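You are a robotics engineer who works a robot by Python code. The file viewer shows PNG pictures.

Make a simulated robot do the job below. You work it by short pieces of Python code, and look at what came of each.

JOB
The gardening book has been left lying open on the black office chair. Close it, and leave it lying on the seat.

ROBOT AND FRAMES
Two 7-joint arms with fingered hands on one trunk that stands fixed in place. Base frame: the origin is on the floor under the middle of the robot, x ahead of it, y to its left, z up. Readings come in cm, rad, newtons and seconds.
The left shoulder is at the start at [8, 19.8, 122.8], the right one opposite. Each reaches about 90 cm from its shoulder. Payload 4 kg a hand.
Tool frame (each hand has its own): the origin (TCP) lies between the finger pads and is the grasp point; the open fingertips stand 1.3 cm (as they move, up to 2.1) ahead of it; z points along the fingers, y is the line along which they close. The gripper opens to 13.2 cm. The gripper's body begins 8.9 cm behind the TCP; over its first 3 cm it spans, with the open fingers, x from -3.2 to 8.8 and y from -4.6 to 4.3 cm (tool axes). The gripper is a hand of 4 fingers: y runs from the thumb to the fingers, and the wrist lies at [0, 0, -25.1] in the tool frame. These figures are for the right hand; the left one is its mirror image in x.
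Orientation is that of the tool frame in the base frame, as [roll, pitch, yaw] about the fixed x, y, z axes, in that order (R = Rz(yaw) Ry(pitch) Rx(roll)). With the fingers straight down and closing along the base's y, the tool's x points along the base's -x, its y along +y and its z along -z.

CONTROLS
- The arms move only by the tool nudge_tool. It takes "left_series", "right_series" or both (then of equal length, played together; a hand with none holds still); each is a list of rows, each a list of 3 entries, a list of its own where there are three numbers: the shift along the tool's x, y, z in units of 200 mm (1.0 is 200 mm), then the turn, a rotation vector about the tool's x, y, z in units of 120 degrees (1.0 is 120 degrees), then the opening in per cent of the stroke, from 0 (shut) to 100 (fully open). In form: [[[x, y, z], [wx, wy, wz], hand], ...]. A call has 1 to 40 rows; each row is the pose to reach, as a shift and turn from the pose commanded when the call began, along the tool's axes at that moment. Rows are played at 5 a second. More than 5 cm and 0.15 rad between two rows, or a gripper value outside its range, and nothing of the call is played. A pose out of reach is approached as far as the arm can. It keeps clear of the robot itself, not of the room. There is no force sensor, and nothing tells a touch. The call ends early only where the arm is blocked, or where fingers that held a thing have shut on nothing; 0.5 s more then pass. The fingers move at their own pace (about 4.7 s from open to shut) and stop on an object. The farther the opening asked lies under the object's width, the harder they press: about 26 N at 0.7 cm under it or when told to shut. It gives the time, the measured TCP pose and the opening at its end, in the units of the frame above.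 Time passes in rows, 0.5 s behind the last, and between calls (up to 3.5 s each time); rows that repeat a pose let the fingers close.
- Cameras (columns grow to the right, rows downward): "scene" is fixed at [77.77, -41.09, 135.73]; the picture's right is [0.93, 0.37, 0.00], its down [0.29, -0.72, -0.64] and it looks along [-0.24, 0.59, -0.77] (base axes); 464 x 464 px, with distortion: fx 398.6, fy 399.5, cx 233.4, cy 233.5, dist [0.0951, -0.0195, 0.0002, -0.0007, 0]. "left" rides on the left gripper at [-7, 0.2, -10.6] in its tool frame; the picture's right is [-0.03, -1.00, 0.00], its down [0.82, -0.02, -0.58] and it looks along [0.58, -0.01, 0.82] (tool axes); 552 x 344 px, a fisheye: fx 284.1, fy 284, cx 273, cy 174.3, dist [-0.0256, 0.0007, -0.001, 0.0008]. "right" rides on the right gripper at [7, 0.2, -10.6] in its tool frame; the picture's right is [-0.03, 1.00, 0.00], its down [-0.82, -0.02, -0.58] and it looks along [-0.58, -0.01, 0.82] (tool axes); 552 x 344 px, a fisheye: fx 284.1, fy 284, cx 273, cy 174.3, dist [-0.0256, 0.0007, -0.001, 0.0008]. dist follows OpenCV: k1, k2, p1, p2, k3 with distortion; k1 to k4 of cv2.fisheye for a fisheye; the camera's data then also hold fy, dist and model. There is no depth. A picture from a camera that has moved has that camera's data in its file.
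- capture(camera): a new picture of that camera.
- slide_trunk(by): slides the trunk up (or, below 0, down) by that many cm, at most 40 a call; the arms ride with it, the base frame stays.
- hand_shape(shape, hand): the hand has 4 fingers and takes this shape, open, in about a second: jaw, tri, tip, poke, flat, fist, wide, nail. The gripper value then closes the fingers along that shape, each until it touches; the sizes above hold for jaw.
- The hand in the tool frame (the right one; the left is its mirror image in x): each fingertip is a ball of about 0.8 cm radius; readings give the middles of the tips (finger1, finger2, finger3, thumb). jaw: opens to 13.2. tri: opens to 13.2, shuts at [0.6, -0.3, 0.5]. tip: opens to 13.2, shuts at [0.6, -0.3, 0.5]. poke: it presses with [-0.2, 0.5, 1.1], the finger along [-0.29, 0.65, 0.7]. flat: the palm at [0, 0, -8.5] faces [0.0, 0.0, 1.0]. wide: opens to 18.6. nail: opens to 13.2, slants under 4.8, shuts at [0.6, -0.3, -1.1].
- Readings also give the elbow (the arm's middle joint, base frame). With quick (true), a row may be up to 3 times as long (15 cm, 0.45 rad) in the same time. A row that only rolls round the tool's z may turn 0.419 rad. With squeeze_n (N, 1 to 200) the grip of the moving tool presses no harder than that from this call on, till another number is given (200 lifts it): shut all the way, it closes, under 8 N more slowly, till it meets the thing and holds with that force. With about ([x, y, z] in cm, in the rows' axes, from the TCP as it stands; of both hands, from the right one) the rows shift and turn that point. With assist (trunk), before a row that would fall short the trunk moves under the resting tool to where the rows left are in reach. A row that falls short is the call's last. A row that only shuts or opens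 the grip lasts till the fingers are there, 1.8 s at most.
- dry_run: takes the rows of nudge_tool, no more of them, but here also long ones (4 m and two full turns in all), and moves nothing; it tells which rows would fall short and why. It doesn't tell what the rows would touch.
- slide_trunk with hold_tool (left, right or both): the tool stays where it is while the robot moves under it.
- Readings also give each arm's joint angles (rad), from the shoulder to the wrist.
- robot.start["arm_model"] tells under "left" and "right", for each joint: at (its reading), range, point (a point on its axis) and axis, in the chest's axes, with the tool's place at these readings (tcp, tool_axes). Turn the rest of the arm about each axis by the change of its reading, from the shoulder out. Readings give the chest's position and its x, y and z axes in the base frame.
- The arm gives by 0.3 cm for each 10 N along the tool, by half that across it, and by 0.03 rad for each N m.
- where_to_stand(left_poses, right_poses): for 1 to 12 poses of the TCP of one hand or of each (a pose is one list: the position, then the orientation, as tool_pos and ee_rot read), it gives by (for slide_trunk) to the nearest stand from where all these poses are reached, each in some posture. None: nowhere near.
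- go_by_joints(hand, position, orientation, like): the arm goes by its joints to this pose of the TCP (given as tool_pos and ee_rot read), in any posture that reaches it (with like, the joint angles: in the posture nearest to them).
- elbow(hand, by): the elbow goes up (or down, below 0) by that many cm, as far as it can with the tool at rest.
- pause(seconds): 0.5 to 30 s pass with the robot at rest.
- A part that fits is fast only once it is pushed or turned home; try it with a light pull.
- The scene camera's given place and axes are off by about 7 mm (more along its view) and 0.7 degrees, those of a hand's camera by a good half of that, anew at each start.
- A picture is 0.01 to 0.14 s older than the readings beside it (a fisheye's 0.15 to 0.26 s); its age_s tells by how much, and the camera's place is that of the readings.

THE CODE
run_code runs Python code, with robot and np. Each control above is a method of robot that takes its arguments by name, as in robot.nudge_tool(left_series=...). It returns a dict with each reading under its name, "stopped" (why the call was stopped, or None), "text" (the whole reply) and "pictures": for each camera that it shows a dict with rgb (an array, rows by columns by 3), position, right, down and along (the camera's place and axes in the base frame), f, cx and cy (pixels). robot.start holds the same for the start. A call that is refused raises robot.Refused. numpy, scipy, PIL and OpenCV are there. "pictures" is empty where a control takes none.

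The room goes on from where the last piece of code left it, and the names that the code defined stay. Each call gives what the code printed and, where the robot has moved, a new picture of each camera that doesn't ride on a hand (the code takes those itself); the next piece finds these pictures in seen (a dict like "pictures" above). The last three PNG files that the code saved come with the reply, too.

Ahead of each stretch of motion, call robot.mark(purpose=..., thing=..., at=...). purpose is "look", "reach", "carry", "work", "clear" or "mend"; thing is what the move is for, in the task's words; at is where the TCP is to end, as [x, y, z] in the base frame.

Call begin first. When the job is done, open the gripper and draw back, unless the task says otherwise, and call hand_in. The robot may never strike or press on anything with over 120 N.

Request:
begin()

```text
The code runs in /workdir/runs/start0.
time_s: 0.0
left_tool_pos: [39.73, 28.13, 82.4]
left_ee_rot: [3.141, 0.002, -3.141]
left_opening: 13.21
left_shape: jaw
left_fingertips: [[-1.8, 7.37, 0.44], [1.77, 7.38, 0.54], [1.77, -7.43, 0.47], [-1.73, -7.42, 0.51]]
left_joint angles: [0.257, -0.702, 1.424, 1.223, 1.011, -2.534, 2.325]
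left_elbow: [10.93, 20.31, 99.62]
right_tool_pos: [36.32, -13.63, 86.07]
right_ee_rot: [-3.141, 0.003, -3.14]
right_opening: 13.21
right_shape: jaw
right_fingertips: [[1.81, 7.47, 0.52], [-1.75, 7.38, 0.53], [-1.78, -7.46, 0.55], [1.82, -7.38, 0.49]]
right_joint angles: [-0.213, -0.967, 1.642, 1.304, 1.066, -2.606, -0.291]
right_elbow: [7.56, -19.82, 102.69]
trunk travel left (down, up): [-63.8, 20.2]
chest position: [0.16, -0.05, 122.94]
chest axes: [[1.0, 0.0, -0.001], [0.0, 1.0, -0.0002], [0.001, 0.0002, 1.0]]
at 0 s; pictures: scene
```

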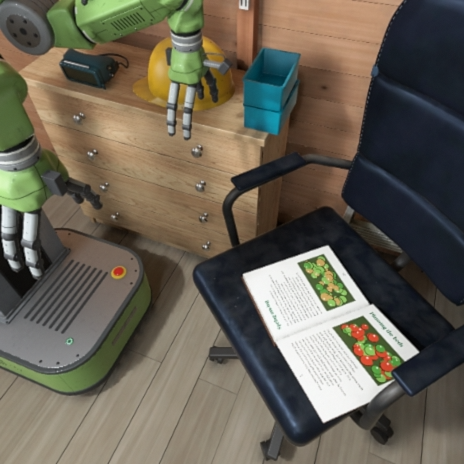

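```python
import cv2, json
from PIL import Image
print(robot.start.keys())
print(robot.start['arm_model'])
P={}
for c in ['scene','left','right']:
    r=robot.capture(camera=c)
    p=r['pictures'][c]; P[c]=p
    print(c,{k:v for k,v in p.items() if k!='rgb'})
    im=Image.fromarray(p['rgb']); s=3 if c=='scene' else 2
    im.resize((im.width*s,im.height*s),Image.LANCZOS).save(c+'0.png')
print(r['text'])
```

```text
dict_keys(['stopped', 'text', 'time_s', 'left_tool_pos', 'left_ee_rot', 'left_opening', 'left_shape', 'left_fingertips', 'left_joint angles', 'left_elbow', 'right_tool_pos', 'right_ee_rot', 'right_opening', 'right_shape', 'right_fingertips', 'right_joint angles', 'right_elbow', 'trunk travel left (down, up)', 'chest position', 'chest axes', 'pictures', 'arm_model'])
{'left': {'at': [0.25744, -0.70197, 1.42367, 1.22365, 1.01089, -2.53439, 2.32443], 'range': [[-1.8675, 1.8675], [-1.15192, 2.16421], [-0.45379, 1.65806], [0.03491, 2.56563], [-2.86234, 2.86234], [-2.86234, 2.86234], [-3.00197, 3.00197]], 'point': [[7.87, 19.72, 10.03], [7.88, 19.73, 0.03], [-2.6, 16.97, -12.81], [10.76, 20.48, -23.02], [20.82, 23.13, -22.79], [39.49, 28.05, -15.18], [39.5, 28.05, -22.18]], 'axis': [[-0.001, -0.0002, 1.0], [0.2546, -0.9671, 0.0], [0.2546, -0.9671, 0.0], [0.2546, -0.9671, 0.0], [-0.8997, -0.2369, -0.3668], [-0.5931, -0.6317, 0.4992], [-0.0012, -0.0005, 1.0]], 'slides': [False, False, False, False, False, False, False], 'tcp': [39.52, 28.06, -40.32], 'tool_axes': [[-1.0, 0.0001, -0.0012], [0.0001, 1.0, 0.0005], [0.0012, 0.0005, -1.0]]}, 'right': {'at': [-0.21345, -0.96779, 1.64235, 1.30376, 1.06675, -2.60578, -0.29077], 'range': [[-1.8675, 1.8675], [-1.15192, 2.16421], [-0.45379, 1.65806], [0.03491, 2.56563], [-2.86234, 2.86234], [-2.86234, 2.86234], [-3.00197, 3.00197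]], 'point': [[7.87, -19.78, 10.02], [7.88, -19.78, 0.02], [-5.63, -22.71, -9.52], [7.38, -19.89, -20.37], [17.54, -17.69, -19.8], [36.15, -13.65, -11.56], [36.17, -13.66, -18.56]], 'axis': [[0.001, 0.0002, -1.0], [0.2118, -0.9773, 0.0], [0.2118, -0.9773, 0.0], [0.2118, -0.9773, 0.0], [0.8969, 0.1944, 0.3972], [0.8315, -0.2478, -0.4972], [0.0032, -0.0013, -1.0]], 'slides': [False, False, False, False, False, False, False], 'tcp': [36.23, -13.69, -36.69], 'tool_axes': [[-1.0, -0.0013, -0.0032], [-0.0013, 1.0, -0.0013], [0.0032, -0.0013, -1.0]]}}
scene {'position': array([ 77.77, -41.09, 135.73]), 'right': array([0.9279, 0.3728, 0.    ]), 'down': array([ 0.2879, -0.7165, -0.6354]), 'along': array([-0.2369,  0.5896, -0.7722]), 'f': 398.6, 'cx': 233.4, 'cy': 233.5, 'fy': 399.5, 'dist': array([ 0.0951, -0.0195,  0.0002, -0.0007,  0.    ]), 'model': 'radial', 'age_s': 0.123}
left {'position': array([46.66, 28.34, 92.99]), 'right': array([ 0.0253, -0.9997,  0.    ]), 'down': array([-0.8157, -0.0206,  0.5782]), 'along': array([-0.578 , -0.0147, -0.8159]), 'f': 284.1, 'cx': 273.0, 'cy': 174.3, 'fy': 284.0, 'dist': array([-0.0256,  0.0007, -0.001 ,  0.0008]), 'model': 'fisheye', 'age_s': 0.21}
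right {'position': array([ 29.53, -13.45,  96.66]), 'right': array([ 0.0219,  0.9998, -0.0024]), 'down': array([ 0.816 , -0.0164,  0.5778]), 'along': array([ 0.5777, -0.0146, -0.8161]), 'f': 284.1, 'cx': 273.0, 'cy': 174.3, 'fy': 284.0, 'dist': array([-0.0256,  0.0007, -0.001 ,  0.0008]), 'model': 'fisheye', 'age_s': 0.212}
taken
at 0 s; pictures: scene0.png, left0.png, right0.png
```

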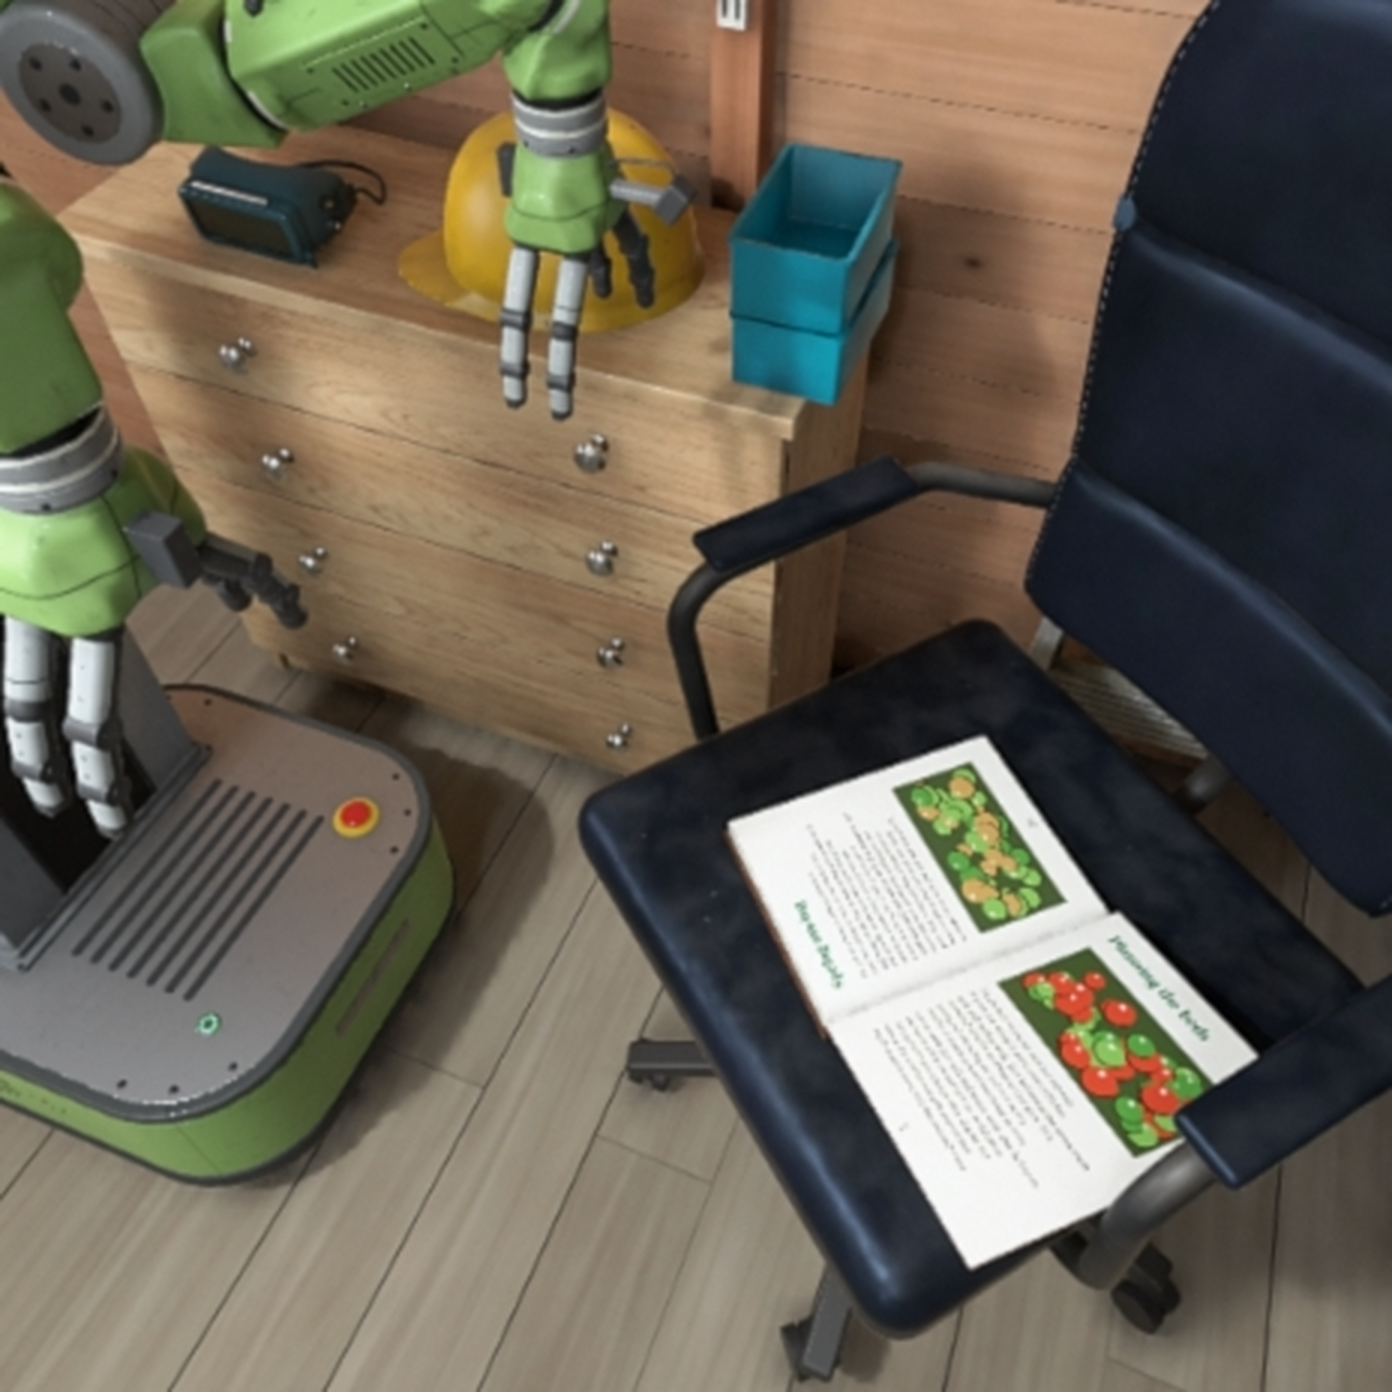

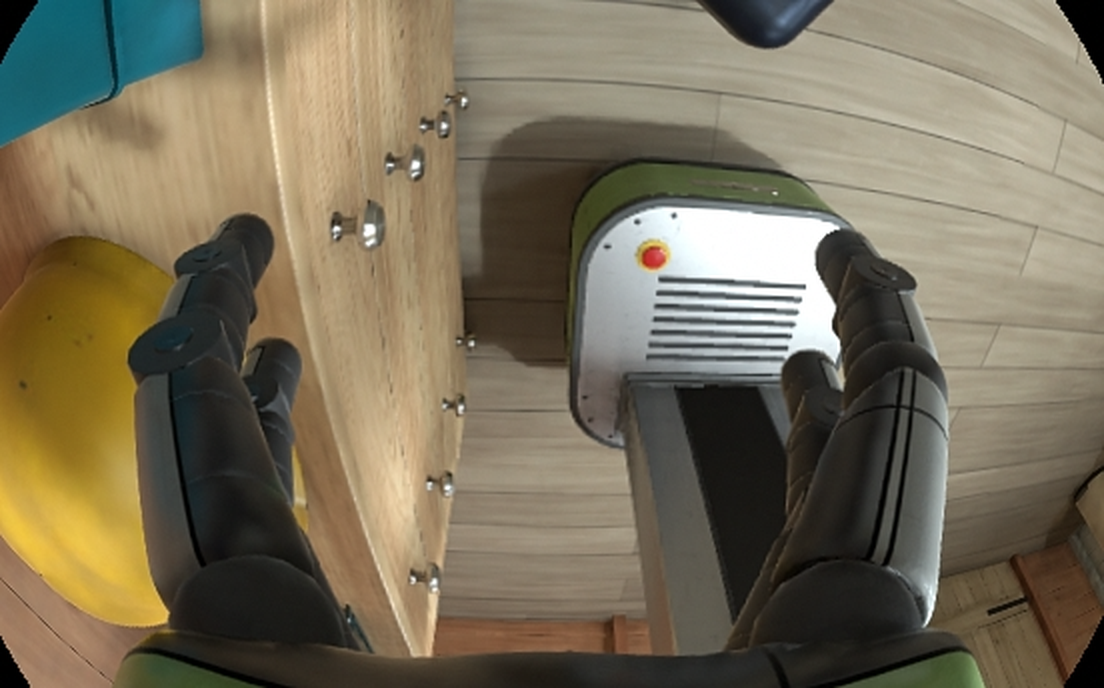

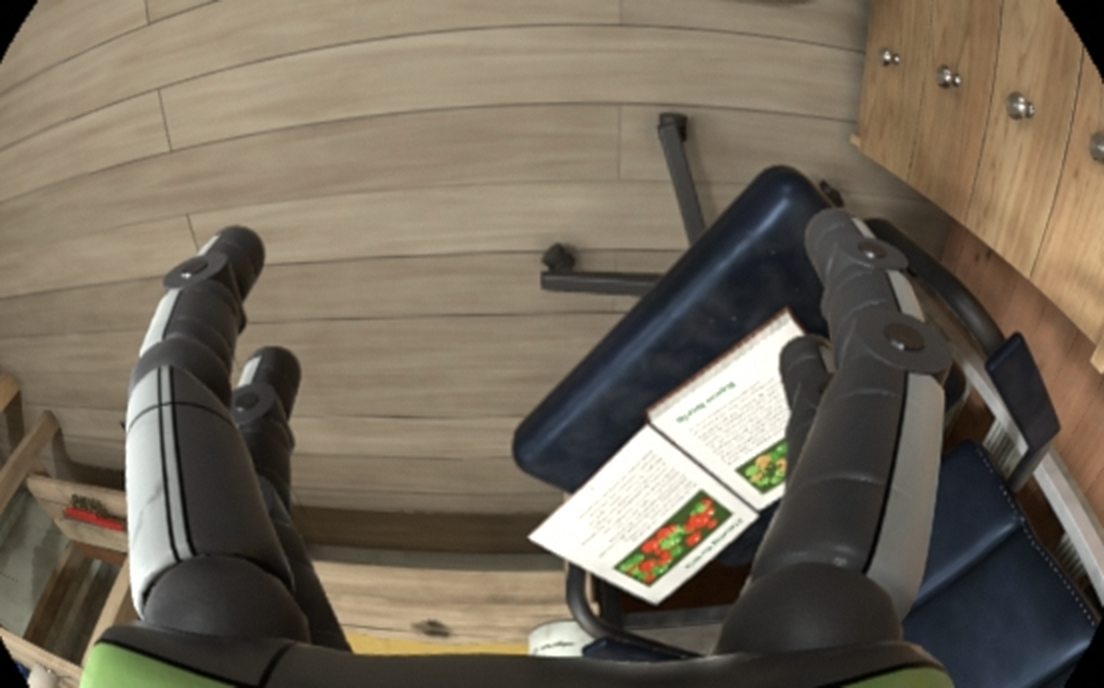

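```python
def crop(p,x0,y0,x1,y1,s,name,grid=10):
    im=Image.fromarray(p['rgb']).crop((x0,y0,x1,y1)).resize(((x1-x0)*s,(y1-y0)*s),Image.BICUBIC)
    a=np.array(im).copy()
    if grid:
        for x in range((x0//grid+1)*grid,x1,grid):
            X=int((x-x0+0.5)*s); cv2.line(a,(X,0),(X,8),(255,255,0),1); cv2.putText(a,str(x),(X-12,20),0,0.35,(255,255,0),1)
        for y in range((y0//grid+1)*grid,y1,grid):
            Y=int((y-y0+0.5)*s); cv2.line(a,(0,Y),(8,Y),(255,255,0),1); cv2.putText(a,str(y),(10,Y+4),0,0.35,(255,255,0),1)
    Image.fromarray(a).save(name)
crop(P['scene'],225,230,445,450,6,'a.png')
crop(P['right'],245,135,445,335,6,'b.png')
```

```text
at 0 s; pictures: a.png, b.png
```

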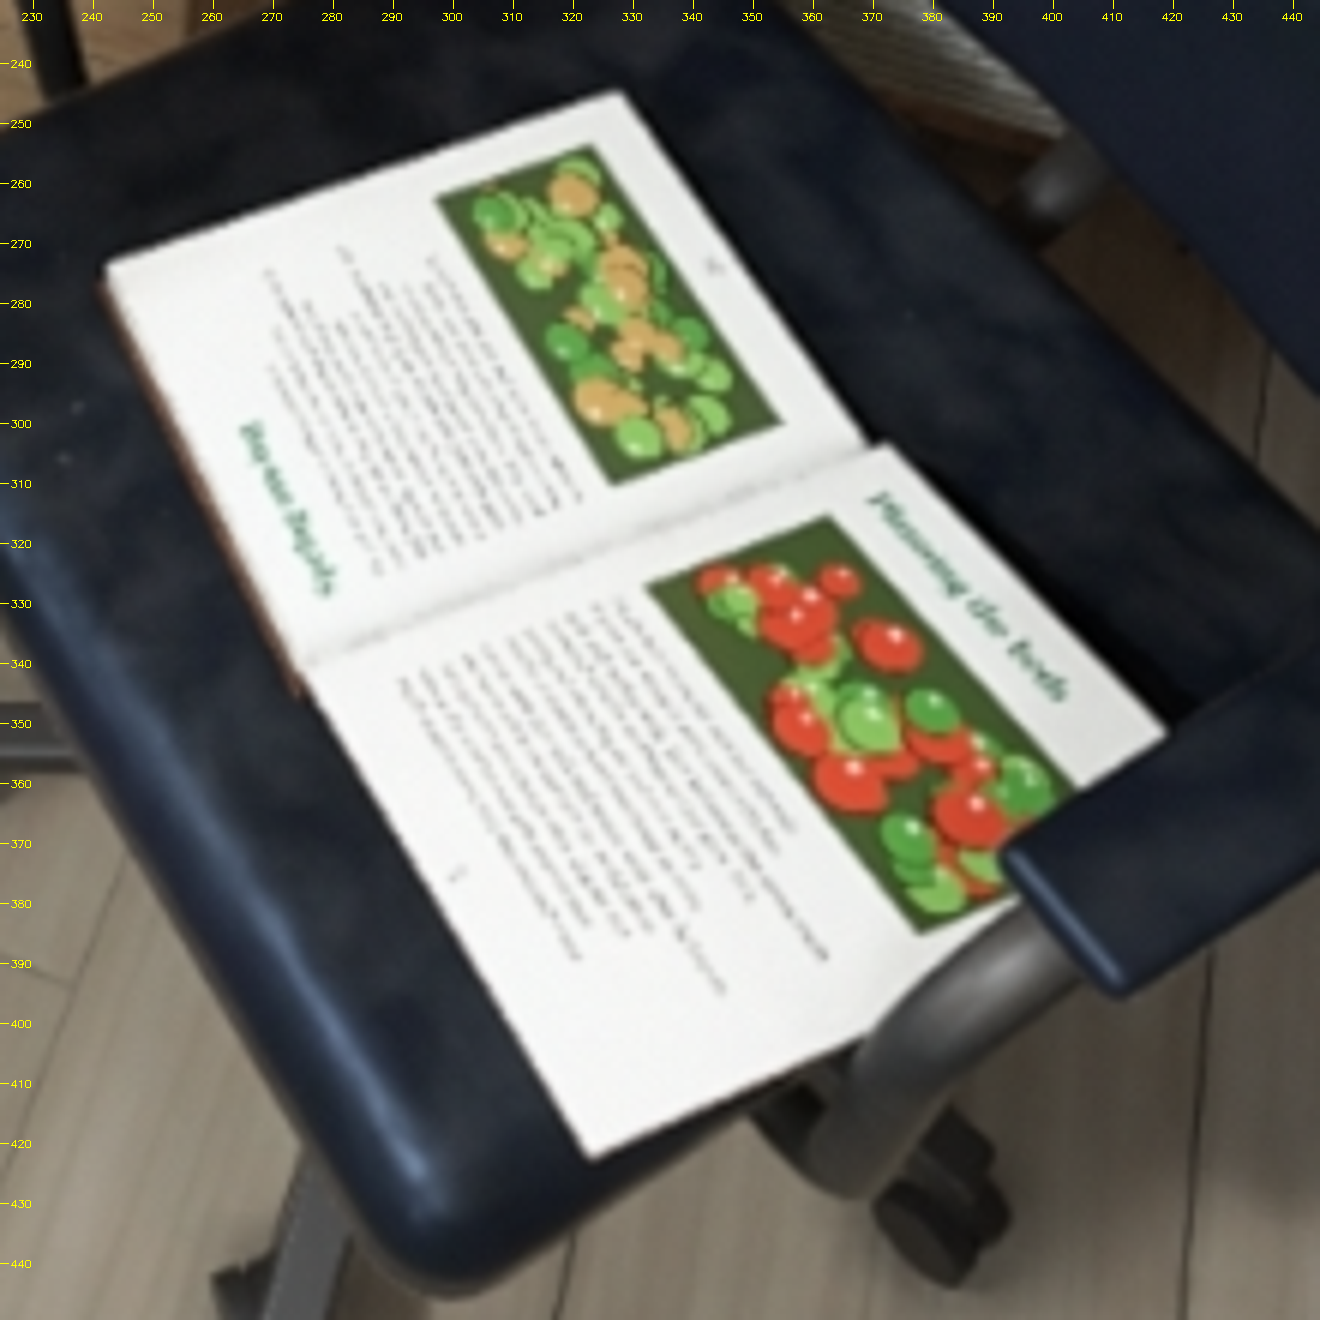

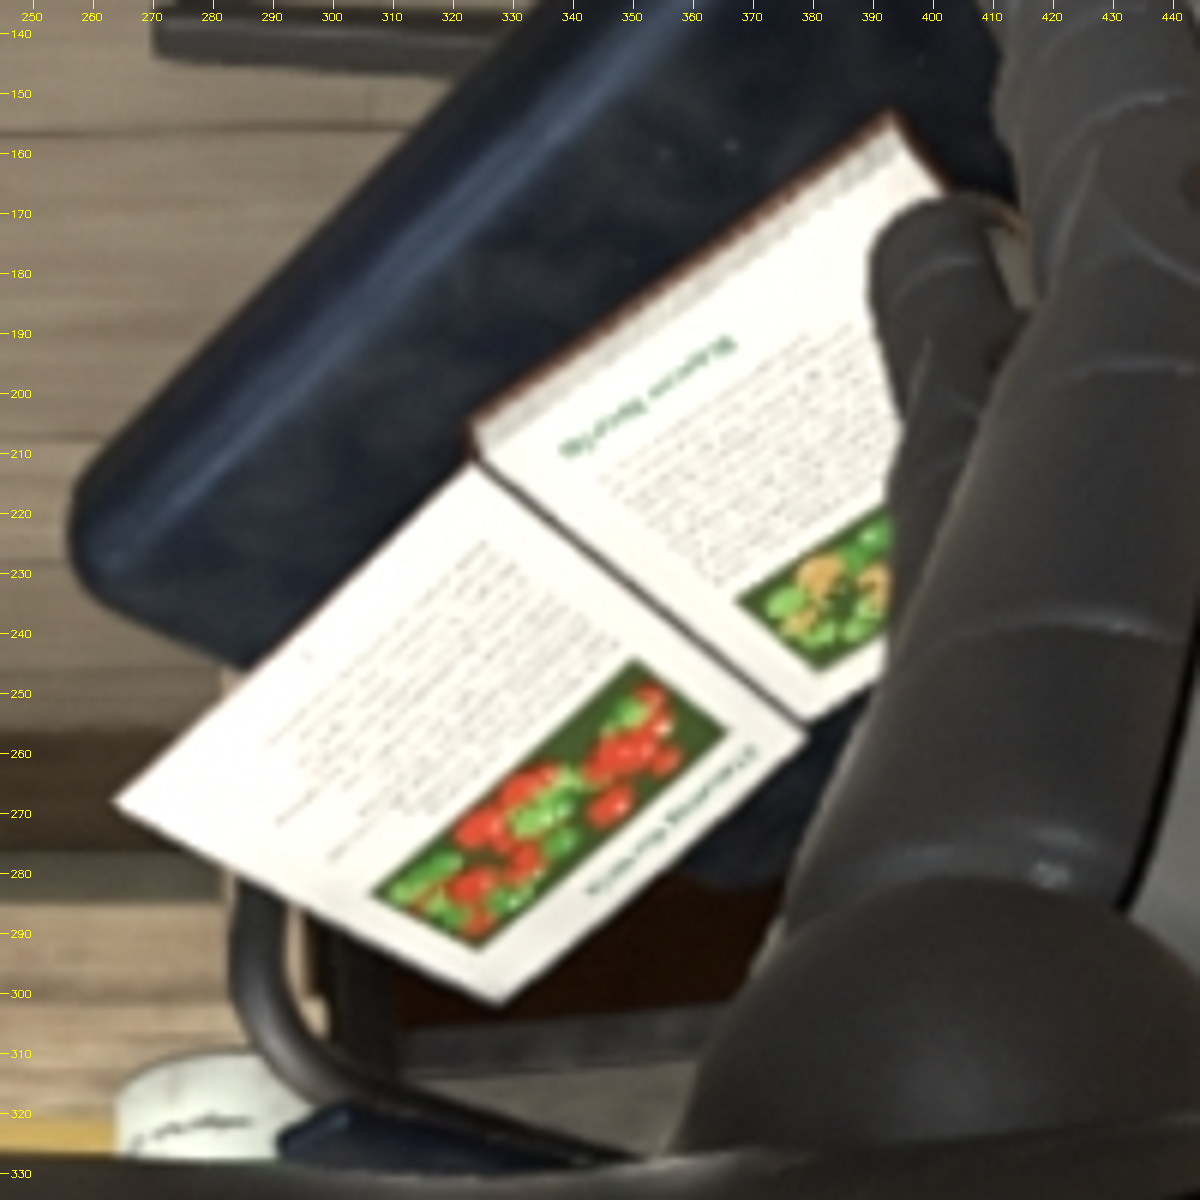

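```python
def ray(p,u,v):
    K=np.array([[p['f'],0,p['cx']],[0,p['fy'],p['cy']],[0,0,1.]])
    pt=np.array([[[u,v]]],float)
    if p['model']=='fisheye': n=cv2.fisheye.undistortPoints(pt,K,np.array(p['dist'],float))[0,0]
    else: n=cv2.undistortPoints(pt,K,np.array(p['dist'],float))[0,0]
    d=n[0]*p['right']+n[1]*p['down']+p['along']
    return np.array(p['position'],float),d/np.linalg.norm(d)
def proj(p,X):
    X=np.atleast_2d(np.array(X,float))-p['position']
    C=np.stack([X@p['right'],X@p['down'],X@p['along']],1)
    K=np.array([[p['f'],0,p['cx']],[0,p['fy'],p['cy']],[0,0,1.]])
    if p['model']=='fisheye': o=cv2.fisheye.projectPoints(C[None],np.zeros(3),np.zeros(3),K,np.array(p['dist'],float))[0]
    else: o=cv2.projectPoints(C,np.zeros(3),np.zeros(3),K,np.array(p['dist'],float))[0]
    return o.reshape(-1,2)
def tri(*rays):
    A=np.zeros((3,3));b=np.zeros(3)
    for o,d in rays:
        M=np.eye(3)-np.outer(d,d);A+=M;b+=M@o
    X=np.linalg.solve(A,b)
    return X,[round(float(np.linalg.norm(np.cross(X-o,d))),2) for o,d in rays]
def onz(r,z): o,d=r; return o+d*(z-o[2])/d[2]
S=lambda X,Y:ray(P['scene'],225+X/6-0.5,230+Y/6-0.5)
Rr=lambda X,Y:ray(P['right'],245+X/6-0.5,135+Y/6-0.5)
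pts={'farL_front':((106,265),(897,150)),'gutter_front':((303,668),(476,460)),'gutter_back_cover':((886,443),(809,736)),
'cover_front':((591,1161),(112,801)),'cover_back':((1168,735),(499,1005)),
'tom1':((644,585),(634,657)),'tom2':((829,514),(729,733)),'tom3':((921,936),(369,893)),
'grn1':((615,487),(734,600)),'grn2':((785,423),(820,672)),'bottom_cover_front':((98,286),(890,108)),'bottom_spine':((296,697),(468,422)),'speck':((78,407),(731,145)),'speck2':((65,458),(664,154))}
W={}
for k,(a,b) in pts.items():
    X,e=tri(S(*a),Rr(*b));W[k]=X;print(k,X.round(2),e)
print(onz(S(620,90),W['farL_front'][2]), onz(S(868,446),W['farL_front'][2]))
```

```text
farL_front [58.83 11.09 51.29] [0.79, 0.79]
gutter_front [71.93 -2.73 51.57] [0.66, 0.66]
gutter_back_cover [90.26 14.89 51.56] [0.61, 0.61]
cover_front [ 85.01 -16.58  56.99] [0.55, 0.55]
cover_back [98.6   0.91 60.18] [1.41, 1.41]
tom1 [82.82  4.95 52.24] [0.62, 0.62]
tom2 [88.65 10.47 52.23] [0.66, 0.66]
tom3 [93.3  -5.85 56.4 ] [0.55, 0.55]
grn1 [80.96  9.25 51.06] [0.63, 0.63]
grn2 [86.55 14.71 50.82] [0.66, 0.66]
bottom_cover_front [58.41 11.43 49.15] [0.69, 0.69]
bottom_spine [71.9  -2.83 49.43] [0.58, 0.58]
speck [59.78  5.53 49.38] [0.67, 0.67]
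speck2 [60.13  3.15 49.39] [0.68, 0.68]
[76.6752831  29.2650601  51.28778531] [89.75513831 15.40226679 51.28778531]
at 0 s; pictures: none, as the robot has not moved
```

```python
S3=lambda X,Y:ray(P['scene'],X/3-0.5,Y/3-0.5)
L2=lambda X,Y:ray(P['left'],X/2-0.5,Y/2-0.5)
R2=lambda X,Y:ray(P['right'],X/2-0.5,Y/2-0.5)
for n,rs in {'knob1':(S3(590,455),L2(372,225)),'knob2':(S3(600,559),L2(416,163)),'knob3':(S3(609,655),L2(443,124)),'knob4':(S3(617,739),L2(463,100)),
 'estop':(S3(355,815),L2(653,256)),'bin':(S3(733,381),L2(203,57)),
 'seatcornerL':(S3(585,815),L2(768,42),R2(778,170)),
 'seatcornerR':(S3(895,1330),R2(517,445)),
 'armR_in':(S(1003,850),Rr(345,1108)),'armR_out':(S(1120,995),Rr(280,1135)),
 'armL_out':(S3(696,538),R2(1018,334)),'armL_in':(S3(720,570),R2(987,362)),'armL_back':(S3(888,457),R2(1059,428)),
 'tubeR':(S(885,1060),Rr(258,990))}.items():
    X,e=tri(*rs);print(n,X.round(1),e)
for z in (66,70,74): print(z,onz(S3(790,420),z).round(1),onz(S3(60,215),z).round(1),onz(L2(275,150),z).round(1),onz(L2(330,430),z).round(1))
from scipy.spatial.transform import Rotation as Rot
H0=W['gutter_front'].copy(); u=W['gutter_back_cover']-H0; u[2]=0; u/=np.linalg.norm(u); v=np.array([u[1],-u[0],0]); up=np.array([0,0,1.])
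print(u,v)
for k in W: d=W[k]-H0; print(k,np.round([d@u,d@v,d[2]],2))
def pose(th,r,s,tilt):
    rad=np.cos(th)*v+np.sin(th)*up
    R=np.stack([rad,np.cross(u,rad),u],1)
    R=Rot.from_rotvec(-v*tilt).as_matrix()@R
    return H0+r*rad+s*u,R
for tilt in (0,10,20,30):
    ps=[]
    for th in (16,50,90,130,165):
        p,R=pose(np.radians(th),15,2,np.radians(tilt)); ps.append(list(p)+list(Rot.from_matrix(R).as_euler('xyz')))
    print(tilt,R[:,2],robot.where_to_stand(right_poses=ps)['text'])
```

```text
knob1 [34.4 38.2 63.2] [0.18, 0.18]
knob2 [34.1 38.6 49.5] [0.29, 0.29]
knob3 [33.9 39.  34. ] [0.29, 0.29]
knob4 [33.8 39.1 18.2] [0.38, 0.38]
estop [14.9 13.6 26.3] [0.09, 0.09]
bin [46.3 43.4 70.8] [0.57, 0.57]
seatcornerL [45.2  9.9 45.8] [1.35, 0.11, 1.31]
seatcornerR [ 82.3 -18.1  44.1] [0.62, 0.62]
armR_in [92.9 -7.5 67.2] [0.59, 0.59]
armR_out [ 96.4 -10.   66.8] [0.54, 0.54]
armL_out [49.9 26.8 67. ] [0.63, 0.63]
armL_in [53.  24.4 66.7] [0.59, 0.59]
armL_back [61.9 42.2 67.5] [0.55, 0.55]
tubeR [ 92.  -11.4  61.6] [0.11, 0.11]
66 [51.4 46.7 66. ] [-32.8  49.2  66. ] [39.9 42.3 66. ] [20.3 42.7 66. ]
70 [52.9 41.6 70. ] [-26.4  44.   70. ] [40.9 40.3 70. ] [24.2 40.6 70. ]
74 [54.4 36.6 74. ] [-20.1  38.9  74. ] [41.9 38.2 74. ] [28.1 38.5 74. ]
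[0.72109017 0.69284123 0.        ] [ 0.69284123 -0.72109017  0.        ]
farL_front [  0.13 -19.04  -0.28]
gutter_front [0. 0. 0.]
gutter_back_cover [25.43 -0.   -0.  ]
cover_front [-0.16 19.06  5.42]
cover_back [21.75 15.85  8.61]
tom1 [13.17  2.01  0.68]
tom2 [21.2   2.07  0.66]
tom3 [13.25 17.06  4.84]
grn1 [14.81 -2.38 -0.51]
grn2 [22.63 -2.44 -0.75]
bottom_cover_front [  0.06 -19.57  -2.41]
bottom_spine [-0.09  0.05 -2.14]
speck [ -3.04 -14.37  -2.18]
speck2 [ -4.44 -12.41  -2.18]
0 [0.72109017 0.69284123 0.        ] by: -60.0
10 [ 0.71013519  0.68231542 -0.17364818] by: -60.0
20 [ 0.67760311  0.65105779 -0.34202014] by: -50.0
30 [ 0.6244824   0.60001811 -0.5       ] by: -50.0
at 0 s; pictures: scene
```

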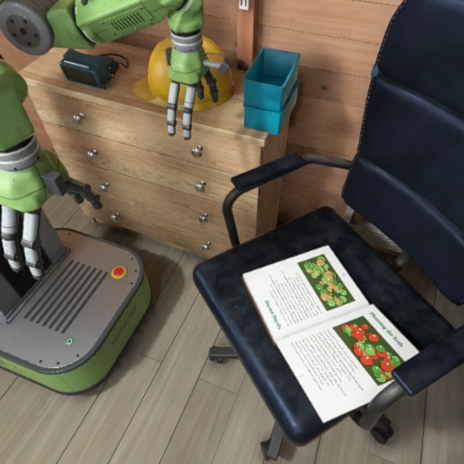

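```python
import warnings; warnings.filterwarnings('ignore')
from scipy.optimize import least_squares
from scipy.spatial.transform import Slerp
AM=robot.start['arm_model']
def fk(h,q,cz):
    m=AM[h];R=np.eye(3);t=np.zeros(3);pts=[]
    for i in range(7):
        p=np.array(m['point'][i]);a=np.array(m['axis'][i]);a=a/np.linalg.norm(a)
        pts.append(R@p+t)
        Ri=Rot.from_rotvec(a*(q[i]-m['at'][i])).as_matrix()
        t=t+R@(p-Ri@p);R=R@Ri
    o=np.array([0.16,-0.05,cz])
    return R@np.array(m['tcp'])+t+o,R@np.array(m['tool_axes']).T,np.array(pts)+o
def ik(h,p,R,q0,cz):
    lo,hi=np.array(AM[h]['range']).T
    def f(q):
        a,b,_=fk(h,q,cz)
        return np.r_[a-p,30*Rot.from_matrix(b@R.T).as_rotvec(),0.3*(q-q0)]
    s=least_squares(f,np.clip(q0,lo+1e-3,hi-1e-3),bounds=(lo,hi))
    return s.x,np.linalg.norm(s.fun[:3]),np.linalg.norm(s.fun[3:6])/30
def pose(th,r,s,tilt,flip=True,yaw=0):
    rad=np.cos(th)*v+np.sin(th)*up
    x=-rad if flip else rad
    R=np.stack([x,np.cross(u,x),u],1)
    R=Rot.from_rotvec(up*yaw).as_matrix()@Rot.from_rotvec(-v*tilt).as_matrix()@R
    return H0+r*rad+s*u,R
q00=np.array(robot.start['right_joint angles']);p00=np.array(robot.start['right_tool_pos']);R00=Rot.from_euler('xyz',robot.start['right_ee_rot']).as_matrix()
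D=np.radians
for flip in (True,False):
  for tilt,dz in ((25,-45),(20,-48)):
    print('flip',flip,tilt,dz)
    cz=122.94+dz
    p1,R1=pose(D(16),15,-10,D(tilt),flip)
    sl=Slerp([0,1],Rot.from_matrix([R00,R1]));q=q00
    for t in np.linspace(0,1,11)[1:]:
        q,e1,e2=ik('right',(p00+[0,0,dz])*(1-t)+p1*t,sl(t).as_matrix(),q,cz)
        if e1>0.2 or t in(0.5,1): print(' app',round(t,1),q.round(2),round(e1,2),round(e2,3))
    for th in (16,40,65,90,115,140,168):
        p,R=pose(D(th),15,2.5,D(tilt),flip);q,e1,e2=ik('right',p,R,q,cz);print(' ',th,q.round(2),round(e1,2),round(e2,3),fk('right',q,cz)[2][[3,5]].round(0).tolist())
```

```text
flip True 25 -45
 app 0.5 [ 0.2  -0.31  1.41  0.99  1.3  -2.22 -0.55] 0.0 0.0
 app 1.0 [ 0.31  0.34  0.9   0.66  1.43 -1.54 -0.88] 0.0 0.0
  16 [ 0.12  0.78  0.51  0.44  1.29 -1.24 -1.02] 0.01 0.0 [[37.0, -23.0, 65.0], [67.0, -27.0, 66.0]]
  40 [ 0.09  0.68  0.65  0.61  1.23 -1.37 -1.19] 0.0 0.0 [[36.0, -22.0, 64.0], [65.0, -25.0, 72.0]]
  65 [ 0.03  0.54  0.77  0.81  1.18 -1.48 -1.4 ] 0.0 0.0 [[34.0, -21.0, 63.0], [62.0, -21.0, 76.0]]
  90 [-0.06  0.4   0.84  1.03  1.11 -1.56 -1.65] 0.0 0.0 [[32.0, -18.0, 60.0], [57.0, -17.0, 77.0]]
  115 [-0.17  0.26  0.85  1.23  1.02 -1.57 -1.98] 0.0 0.0 [[29.0, -16.0, 57.0], [53.0, -12.0, 76.0]]
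  140 [-0.27  0.14  0.78  1.39  0.91 -1.5  -2.39] 0.0 0.0 [[25.0, -15.0, 54.0], [49.0, -8.0, 72.0]]
  168 [-0.34  0.05  0.65  1.49  0.81 -1.33 -2.94] 0.0 0.0 [[22.0, -15.0, 51.0], [47.0, -6.0, 65.0]]
flip True 20 -48
 app 0.5 [ 0.22 -0.32  1.44  0.99  1.35 -2.22 -0.55] 0.0 0.0
 app 1.0 [ 0.32  0.32  0.93  0.67  1.5  -1.51 -0.89] 0.0 0.0
  16 [ 0.13  0.74  0.57  0.45  1.36 -1.22 -1.04] 0.01 0.0 [[36.0, -24.0, 62.0], [67.0, -28.0, 64.0]]
  40 [ 0.1   0.65  0.69  0.62  1.29 -1.33 -1.22] 0.0 0.0 [[35.0, -23.0, 61.0], [65.0, -26.0, 70.0]]
  65 [ 0.04  0.53  0.81  0.82  1.22 -1.43 -1.43] 0.0 0.0 [[34.0, -21.0, 60.0], [61.0, -22.0, 74.0]]
  90 [-0.05  0.39  0.87  1.03  1.14 -1.49 -1.68] 0.0 0.0 [[31.0, -19.0, 58.0], [57.0, -17.0, 75.0]]
  115 [-0.16  0.24  0.88  1.24  1.03 -1.5  -2.01] 0.0 0.0 [[29.0, -17.0, 55.0], [52.0, -13.0, 74.0]]
  140 [-0.26  0.12  0.81  1.41  0.92 -1.43 -2.41] 0.0 0.0 [[25.0, -15.0, 51.0], [49.0, -9.0, 70.0]]
  168 [-0.33  0.03  0.68  1.51  0.82 -1.27 -2.97] 0.0 0.0 [[21.0, -15.0, 48.0], [47.0, -7.0, 63.0]]
flip False 25 -45
 app 0.5 [-0.07 -0.37  0.94  1.72  0.61 -1.93 -2.06] 0.0 0.0
 app 0.8 [ 0.2   0.48 -0.18  2.04  1.09 -1.78 -3.  ] 0.52 0.025
 app 0.9 [ 0.22  0.68 -0.21  1.95  1.29 -1.99 -3.  ] 4.27 0.176
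 app 1.0 [ 0.25  0.84 -0.21  1.84  1.53 -2.23 -3.  ] 8.7 0.303
  16 [ 0.02  0.94 -0.21  1.64  1.1  -1.91 -3.  ] 10.47 0.403 [[35.0, -20.0, 58.0], [59.0, -21.0, 77.0]]
  40 [ 0.02  1.04 -0.21  1.81  1.48 -2.45 -3.  ] 14.36 0.418 [[37.0, -20.0, 61.0], [55.0, -21.0, 86.0]]
  65 [-0.04  1.08 -0.21  1.94  1.83 -2.86 -3.  ] 14.87 0.409 [[38.0, -19.0, 62.0], [51.0, -18.0, 90.0]]
  90 [-0.13  1.02 -0.21  2.14  1.86 -2.86 -3.  ] 15.55 0.575 [[37.0, -16.0, 60.0], [46.0, -15.0, 90.0]]
  115 [-0.16  0.95 -0.21  2.35  2.   -2.86 -3.  ] 18.58 0.845 [[35.0, -15.0, 58.0], [40.0, -15.0, 89.0]]
  140 [ 0.03  0.88 -0.06  2.57  2.47 -2.86 -3.  ] 29.64 0.97 [[36.0, -21.0, 58.0], [32.0, -21.0, 89.0]]
  168 [ 0.33  0.76  0.71  2.57  2.86 -2.86 -3.  ] 45.14 0.804 [[35.0, -29.0, 68.0], [15.0, -22.0, 90.0]]
flip False 20 -48
 app 0.5 [-0.08 -0.39  0.95  1.76  0.58 -1.9  -2.05] 0.0 0.0
 app 0.8 [ 0.21  0.48 -0.18  2.08  1.1  -1.72 -3.  ] 0.53 0.026
 app 0.9 [ 0.24  0.68 -0.21  1.99  1.3  -1.94 -3.  ] 4.18 0.179
 app 1.0 [ 0.27  0.85 -0.21  1.87  1.54 -2.16 -3.  ] 8.46 0.312
  16 [ 0.03  0.94 -0.21  1.68  1.12 -1.86 -3.  ] 10.16 0.408 [[36.0, -21.0, 55.0], [59.0, -21.0, 75.0]]
  40 [ 0.02  1.05 -0.21  1.84  1.45 -2.38 -3.  ] 14.01 0.438 [[37.0, -21.0, 58.0], [54.0, -21.0, 84.0]]
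  65 [-0.03  1.11 -0.21  1.97  1.85 -2.86 -3.  ] 14.93 0.424 [[38.0, -19.0, 60.0], [50.0, -18.0, 88.0]]
  90 [-0.11  1.06 -0.21  2.18  1.89 -2.86 -3.  ] 15.76 0.555 [[37.0, -17.0, 58.0], [45.0, -16.0, 88.0]]
  115 [-0.12  0.99 -0.21  2.39  2.05 -2.86 -3.  ] 19.16 0.802 [[36.0, -16.0, 56.0], [39.0, -16.0, 87.0]]
  140 [ 0.11  0.91  0.03  2.57  2.56 -2.86 -3.  ] 31.06 0.861 [[37.0, -23.0, 58.0], [29.0, -22.0, 87.0]]
  168 [ 0.39  0.79  0.82  2.57  2.86 -2.86 -3.  ] 44.71 0.702 [[34.0, -31.0, 67.0], [12.0, -21.0, 86.0]]
at 0 s; pictures: none, as the robot has not moved
```

```python
last=robot.start
def cur(h,r=None):
    r=r or last
    return np.array(r[h+'_tool_pos'],float),Rot.from_euler('xyz',r[h+'_ee_rot']).as_matrix()
def rows(h,poses,ops,base=None):
    p0,R0=base or cur(h);out=[]
    if np.isscalar(ops): ops=[ops]*len(poses)
    for (p,R),o in zip(poses,ops):
        out.append([(R0.T@(p-p0)/20).tolist(),(Rot.from_matrix(R0.T@R).as_rotvec()/D(120)).tolist(),float(o)])
    return out
def ease(n):
    t=np.arange(1,n+1)/n; return t*t*(3-2*t)
def line(a,b,n):
    sl=Slerp([0,1],Rot.from_matrix([a[1],b[1]]))
    return [(a[0]*(1-t)+b[0]*t,sl(t).as_matrix()) for t in ease(n)]
def steps(ps,a):
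    ps=[a]+ps
    return max(np.linalg.norm(b[0]-a[0]) for a,b in zip(ps,ps[1:])),max(Rot.from_matrix(a[1].T@b[1]).magnitude() for a,b in zip(ps,ps[1:]))
TILT=D(23);DZ=-46
pg,Rg=pose(D(16),15,2.5,TILT)
pre=pg-11*Rg[:,2]
print(pg,pre)
N=18
rp=line(cur('right'),(pre+[0,0,-DZ],Rg),N);lp=line(cur('left'),(np.array([34.5,24.3,82.4]),cur('left')[1]),N)
print(steps(rp,cur('right')))
rr=rows('right',rp,np.linspace(100,27,N+1)[1:]);lr=rows('left',lp,100)
print(robot.dry_run(left_series=lr,right_series=rr)['text'])
```

```text
[ 83.71958884 -11.39176419  55.70020644] [ 76.41815185 -18.40716506  59.99824885]
(np.float64(3.7371656948832177), 0.1053302635774334)
left hand would fall short: row 12, 13, 14, 15, 16, 17, 18 (row 12: the arm would meet the robot's body; short by 0.4 cm and 0.0 rad; the last pose is in reach with the trunk moved by 5.0 cm; with assist the robot looks for a place from which the rows are in reach)
left fingertips at the last pose, as now bent (base frame): [[36.2, 31.6, 82.0], [32.6, 31.6, 82.0], [32.6, 16.8, 82.0], [36.2, 16.8, 82.0]]
right fingertips at the last pose, as now bent (base frame): [[76.0, -13.6, 111.9], [78.7, -15.8, 112.8], [77.5, -22.6, 99.7], [74.8, -20.4, 98.8]]
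at 0 s; pictures: scene
```

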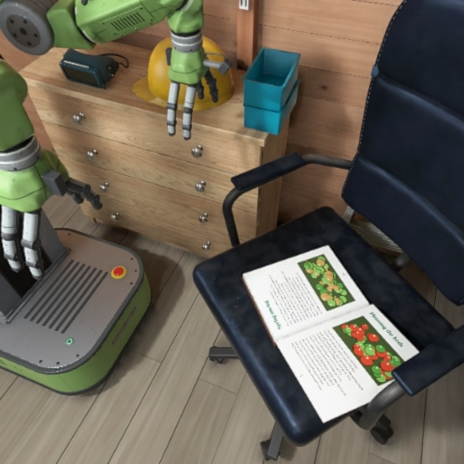

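```python
crop(P['right'],400,80,552,260,7,'b.png');crop(P['scene'],180,130,340,290,7,'a.png')
sc=np.array([(715,572),(695,590),(683,612),(683,640),(695,690),(706,732)],float)
sc=np.concatenate([np.linspace(a,b,10) for a,b in zip(sc,sc[1:])])
for q in [(990,345),(975,315),(945,285),(910,255),(880,230)]:
    print(q,[ (tri(S3(*s),R2(*q))[0].round(1).tolist(),tri(S3(*s),R2(*q))[1][0]) for s in sc[::7]])
for t in [(35,27,82.4),(36,26,82.4),(36.5,25,82.4),(35.5,26,80),(35,26,78),(35,28,82.4)]:
    lp=line(cur('left'),(np.array(t,float),cur('left')[1]),4)
    print(t,robot.dry_run(left_series=rows('left',lp,100))['text'].split('\n')[0])
```

```text
(990, 345) [([52.2, 25.4, 65.3], 0.55), ([51.6, 23.7, 65.9], 0.09), ([51.2, 22.5, 66.1], 0.68), ([51.1, 21.5, 66.1], 1.31), ([51.3, 20.9, 65.5], 2.19), ([52.0, 20.5, 64.4], 3.44), ([52.7, 20.0, 63.3], 4.73), ([53.5, 19.3, 62.3], 6.07)]
(975, 315) [([51.4, 26.8, 62.2], 1.66), ([50.8, 25.1, 62.8], 0.97), ([50.5, 24.0, 63.0], 0.34), ([50.3, 23.1, 63.0], 0.33), ([50.6, 22.6, 62.2], 1.24), ([51.3, 22.4, 60.7], 2.52), ([52.1, 22.0, 59.3], 3.84), ([53.0, 21.5, 58.1], 5.23)]
(945, 285) [([50.8, 26.6, 59.6], 3.6), ([50.2, 25.1, 60.0], 2.84), ([49.9, 24.2, 60.0], 2.16), ([49.7, 23.5, 59.8], 1.45), ([50.0, 23.3, 58.7], 0.53), ([50.8, 23.5, 56.6], 0.74), ([51.7, 23.5, 54.6], 2.07), ([52.6, 23.4, 52.8], 3.48)]
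(910, 255) [([49.9, 25.0, 58.1], 5.83), ([49.4, 23.9, 58.2], 5.01), ([49.1, 23.2, 57.9], 4.29), ([49.0, 22.8, 57.4], 3.57), ([49.3, 22.9, 55.8], 2.67), ([50.2, 23.6, 53.0], 1.44), ([51.1, 24.2, 50.2], 0.15), ([52.1, 24.6, 47.4], 1.24)]
(880, 230) [([49.2, 22.8, 58.0], 7.71), ([48.6, 22.0, 57.7], 6.85), ([48.4, 21.6, 57.2], 6.13), ([48.3, 21.4, 56.3], 5.4), ([48.6, 21.8, 54.3], 4.54), ([49.4, 22.9, 50.8], 3.39), ([50.4, 23.9, 47.3], 2.17), ([51.4, 24.9, 43.6], 0.85)]
(35, 27, 82.4) left hand would fall short: row 4 (row 4: the arm would meet the robot's body; short by 0.8 cm and 0.0 rad; the last pose is in reach with the trunk moved by 5.0 cm; with assist the robot looks for a place from which the rows are in reach)
(36, 26, 82.4) left hand would fall short: row 4 (row 4: the arm would meet the robot's body; short by 0.7 cm and 0.0 rad; another posture of the arm reaches the last pose; with assist the robot looks for a place from which the rows are in reach)
(36.5, 25, 82.4) left hand would fall short: row 4 (row 4: the arm would meet the robot's body; short by 0.6 cm and 0.0 rad; another posture of the arm reaches the last pose; with assist the robot looks for a place from which the rows are in reach)
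(35.5, 26, 80) every row is in reach
(35, 26, 78) every row is in reach
(35, 28, 82.4) every row is in reach
at 0 s; pictures: scene, b.png, a.png
```

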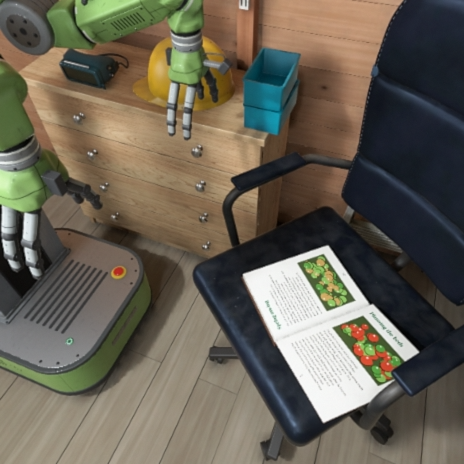

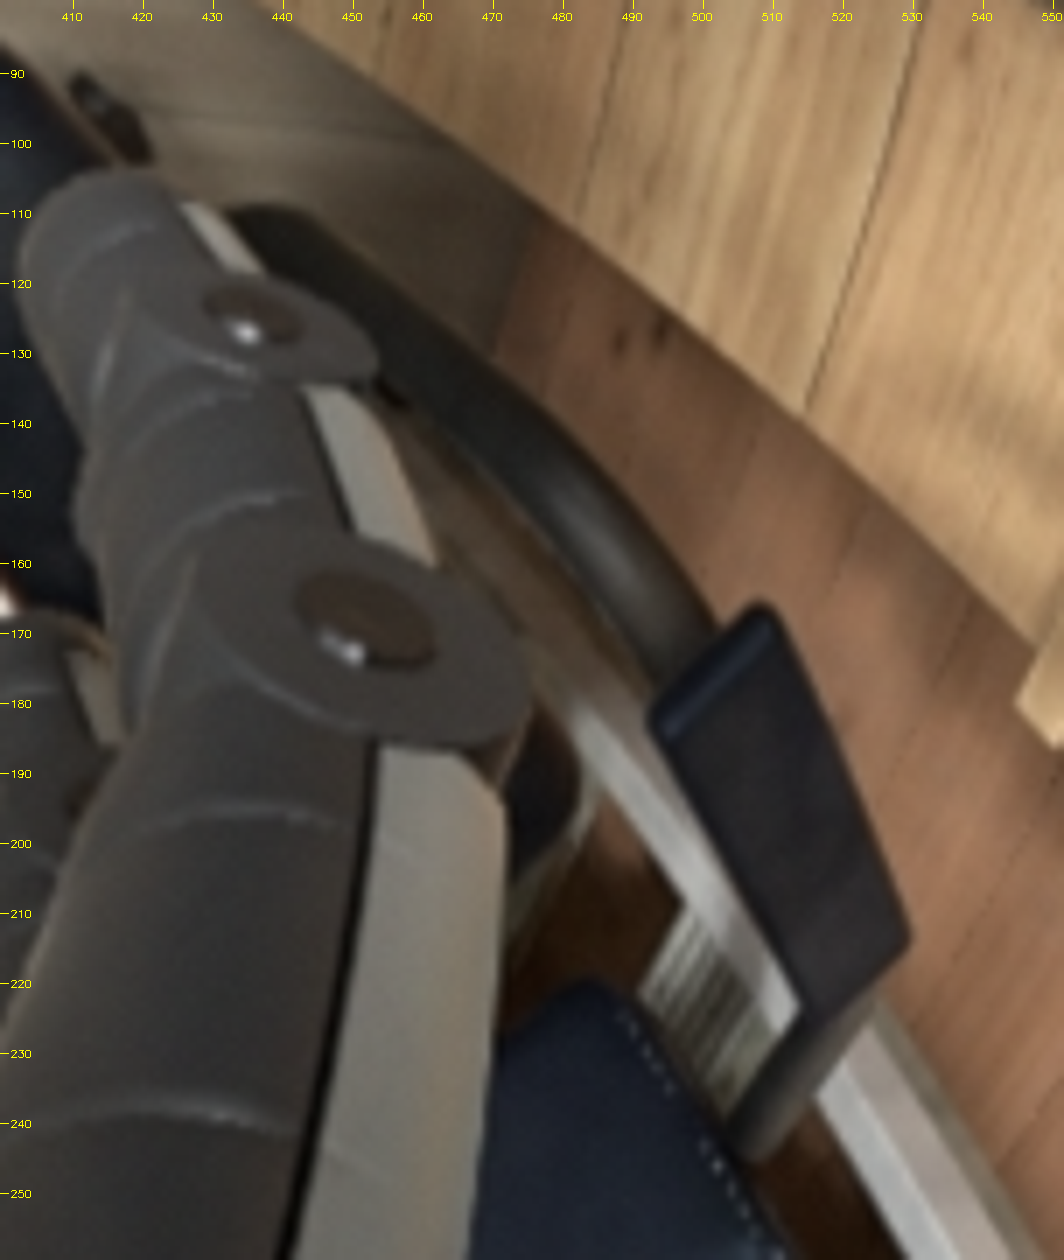

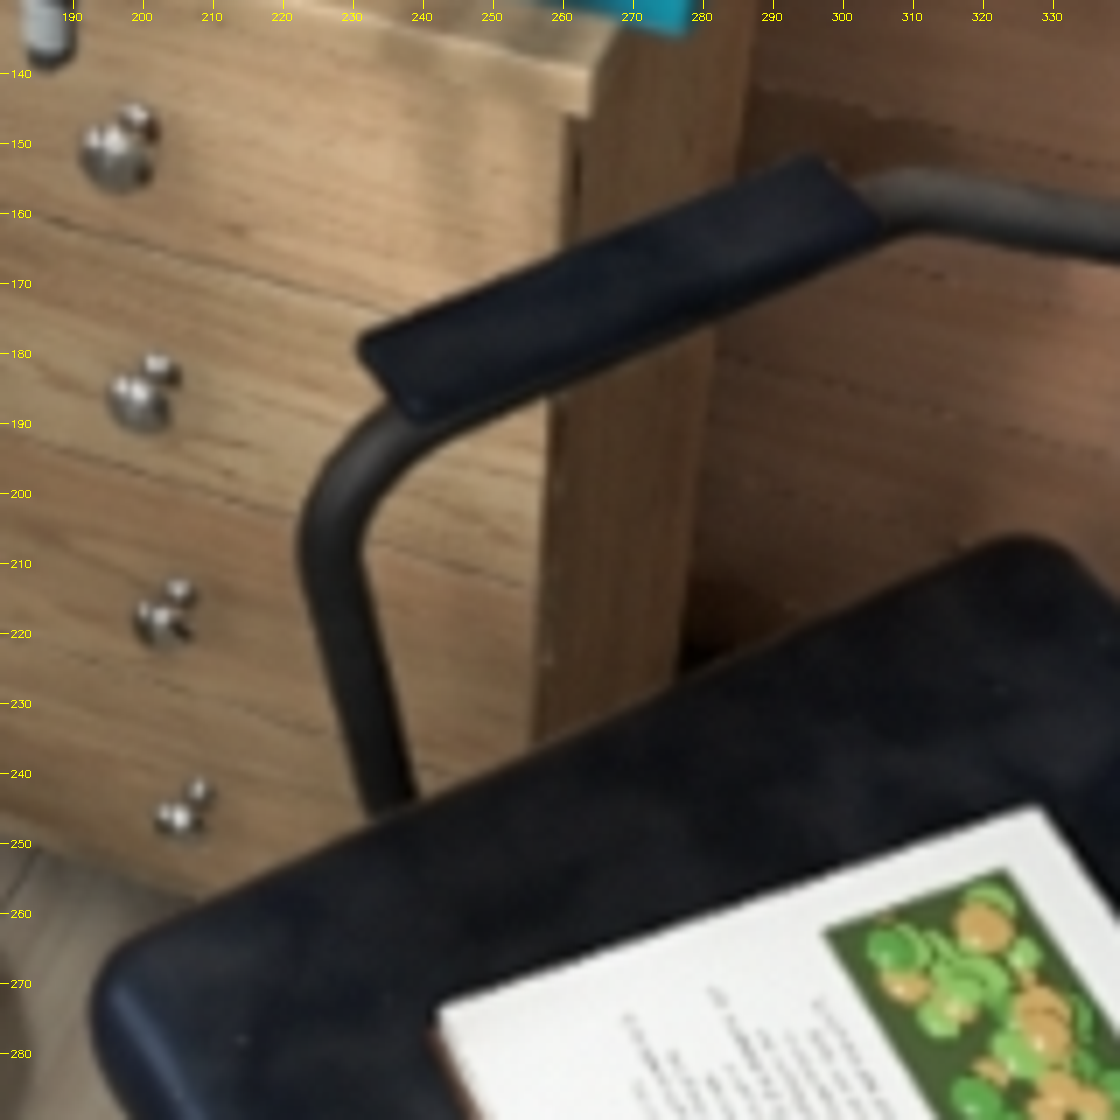

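```python
TILT=D(24);DZ=-40
pg,Rg=pose(D(16),14.5,2.5,TILT);pre=pg-11*Rg[:,2]
off=np.array([0,0,-DZ])
ps=[(pre+off,Rg)]+[(pose(D(t),14.5,2.5,TILT)[0]+off,pose(D(t),14.5,2.5,TILT)[1]) for t in (16,35,55,75,95,115,135,155,168)]
ps.append((ps[-1][0]-7*u,ps[-1][1]))
print(robot.dry_run(right_series=rows('right',ps,27))['text'])
q=q00
for p,R in ps:
    q,e1,e2=ik('right',p,R,q,122.94);print(q.round(2),round(e1,2),round(e2,3))
N=18
rp=line(cur('right'),(pre+off,Rg),N);lp=line(cur('left'),(np.array([36,25.5,80]),cur('left')[1]),N)
rr=rows('right',rp,np.linspace(100,27,N+1)[1:]);lr=rows('left',lp,100)
print(robot.dry_run(left_series=lr,right_series=rr)['text'])
```

```text
every row is in reach
right fingertips at the last pose, as now bent (base frame): [[57.1, 2.3, 87.4], [54.9, 5.1, 88.1], [61.3, 7.0, 101.3], [63.5, 4.2, 100.6]]
[ 0.27  0.38  0.8   0.69  1.4  -1.47 -0.9 ] 0.01 0.0
[ 0.12  0.77  0.4   0.46  1.33 -1.16 -1.15] 0.01 0.0
[ 0.1   0.65  0.53  0.62  1.26 -1.25 -1.27] 0.0 0.0
[ 0.06  0.53  0.63  0.8   1.21 -1.35 -1.42] 0.0 0.0
[-0.    0.42  0.7   0.97  1.15 -1.41 -1.6 ] 0.0 0.0
[-0.08  0.3   0.74  1.14  1.08 -1.45 -1.83] 0.0 0.0
[-0.16  0.2   0.73  1.29  1.   -1.43 -2.1 ] 0.0 0.0
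[-0.24  0.11  0.68  1.4   0.91 -1.37 -2.43] 0.0 0.0
[-0.3   0.06  0.6   1.47  0.83 -1.25 -2.81] 0.0 0.0
[-0.33  0.36 -0.1   1.87  0.8  -1.25 -3.  ] 0.12 0.007
[-0.24  0.24 -0.19  2.15  0.91 -1.37 -3.  ] 0.08 0.005
every row is in reach
left fingertips at the last pose, as now bent (base frame): [[37.7, 32.8, 79.6], [34.1, 32.8, 79.6], [34.1, 18.0, 79.6], [37.7, 18.0, 79.6]]
right fingertips at the last pose, as now bent (base frame): [[75.8, -13.1, 105.9], [78.5, -15.4, 106.8], [77.1, -22.3, 93.8], [74.5, -20.1, 92.9]]
at 0 s; pictures: scene
```

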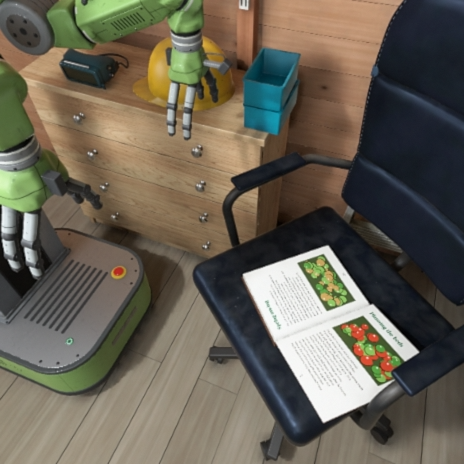

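```python
robot.mark(purpose='reach',thing='raised cover of the gardening book',at=pre.round(1).tolist())
last=robot.nudge_tool(left_series=lr,right_series=rr);print(last['text'])
def cap(c,name,s=2):
    p=robot.capture(camera=c)['pictures'][c]
    im=Image.fromarray(p['rgb']);im.resize((im.width*s,im.height*s),Image.LANCZOS).save(name);return p
R1=cap('right','r1.png');L1=cap('left','l1.png');S1=cap('scene','s1.png')
```

```text
time_s: 1.2
left_tool_pos: [39.58, 28.13, 82.45]
left_ee_rot: [3.141, 0.0, -3.141]
left_opening: 13.21
left_shape: jaw
left_fingertips: [[-1.8, 7.37, 0.44], [1.77, 7.38, 0.54], [1.77, -7.43, 0.47], [-1.73, -7.42, 0.51]]
left_joint angles: [0.257, -0.721, 1.457, 1.208, 1.012, -2.536, 2.327]
left_elbow: [10.73, 20.41, 99.92]
right_tool_pos: [37.96, -13.82, 86.71]
right_ee_rot: [3.099, 0.027, 3.122]
right_opening: 10.67
right_shape: jaw
right_fingertips: [[1.85, 5.32, 0.72], [-1.75, 5.31, 0.78], [-1.75, -5.29, 0.67], [1.76, -5.63, 0.68]]
right_joint angles: [-0.164, -0.902, 1.616, 1.304, 1.124, -2.621, -0.288]
right_elbow: [8.38, -19.77, 102.15]
left joints allow a turn about the tool's z of: [5.585, 0.0]
right joints allow a turn about the tool's z of: [3.316, -2.793]
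trunk travel left (down, up): [-63.4, 20.6]
chest position: [0.07, -0.02, 122.53]
chest axes: [[1.0, 0.0, -0.0006], [0.0, 1.0, -0.0003], [0.0006, 0.0003, 1.0]]
stopped in row 4 (left hand): the arm was blocked (arm near the robot's body); the commanded pose is now the measured one
at 1 s; pictures: scene, r1.png, l1.png, s1.png
```

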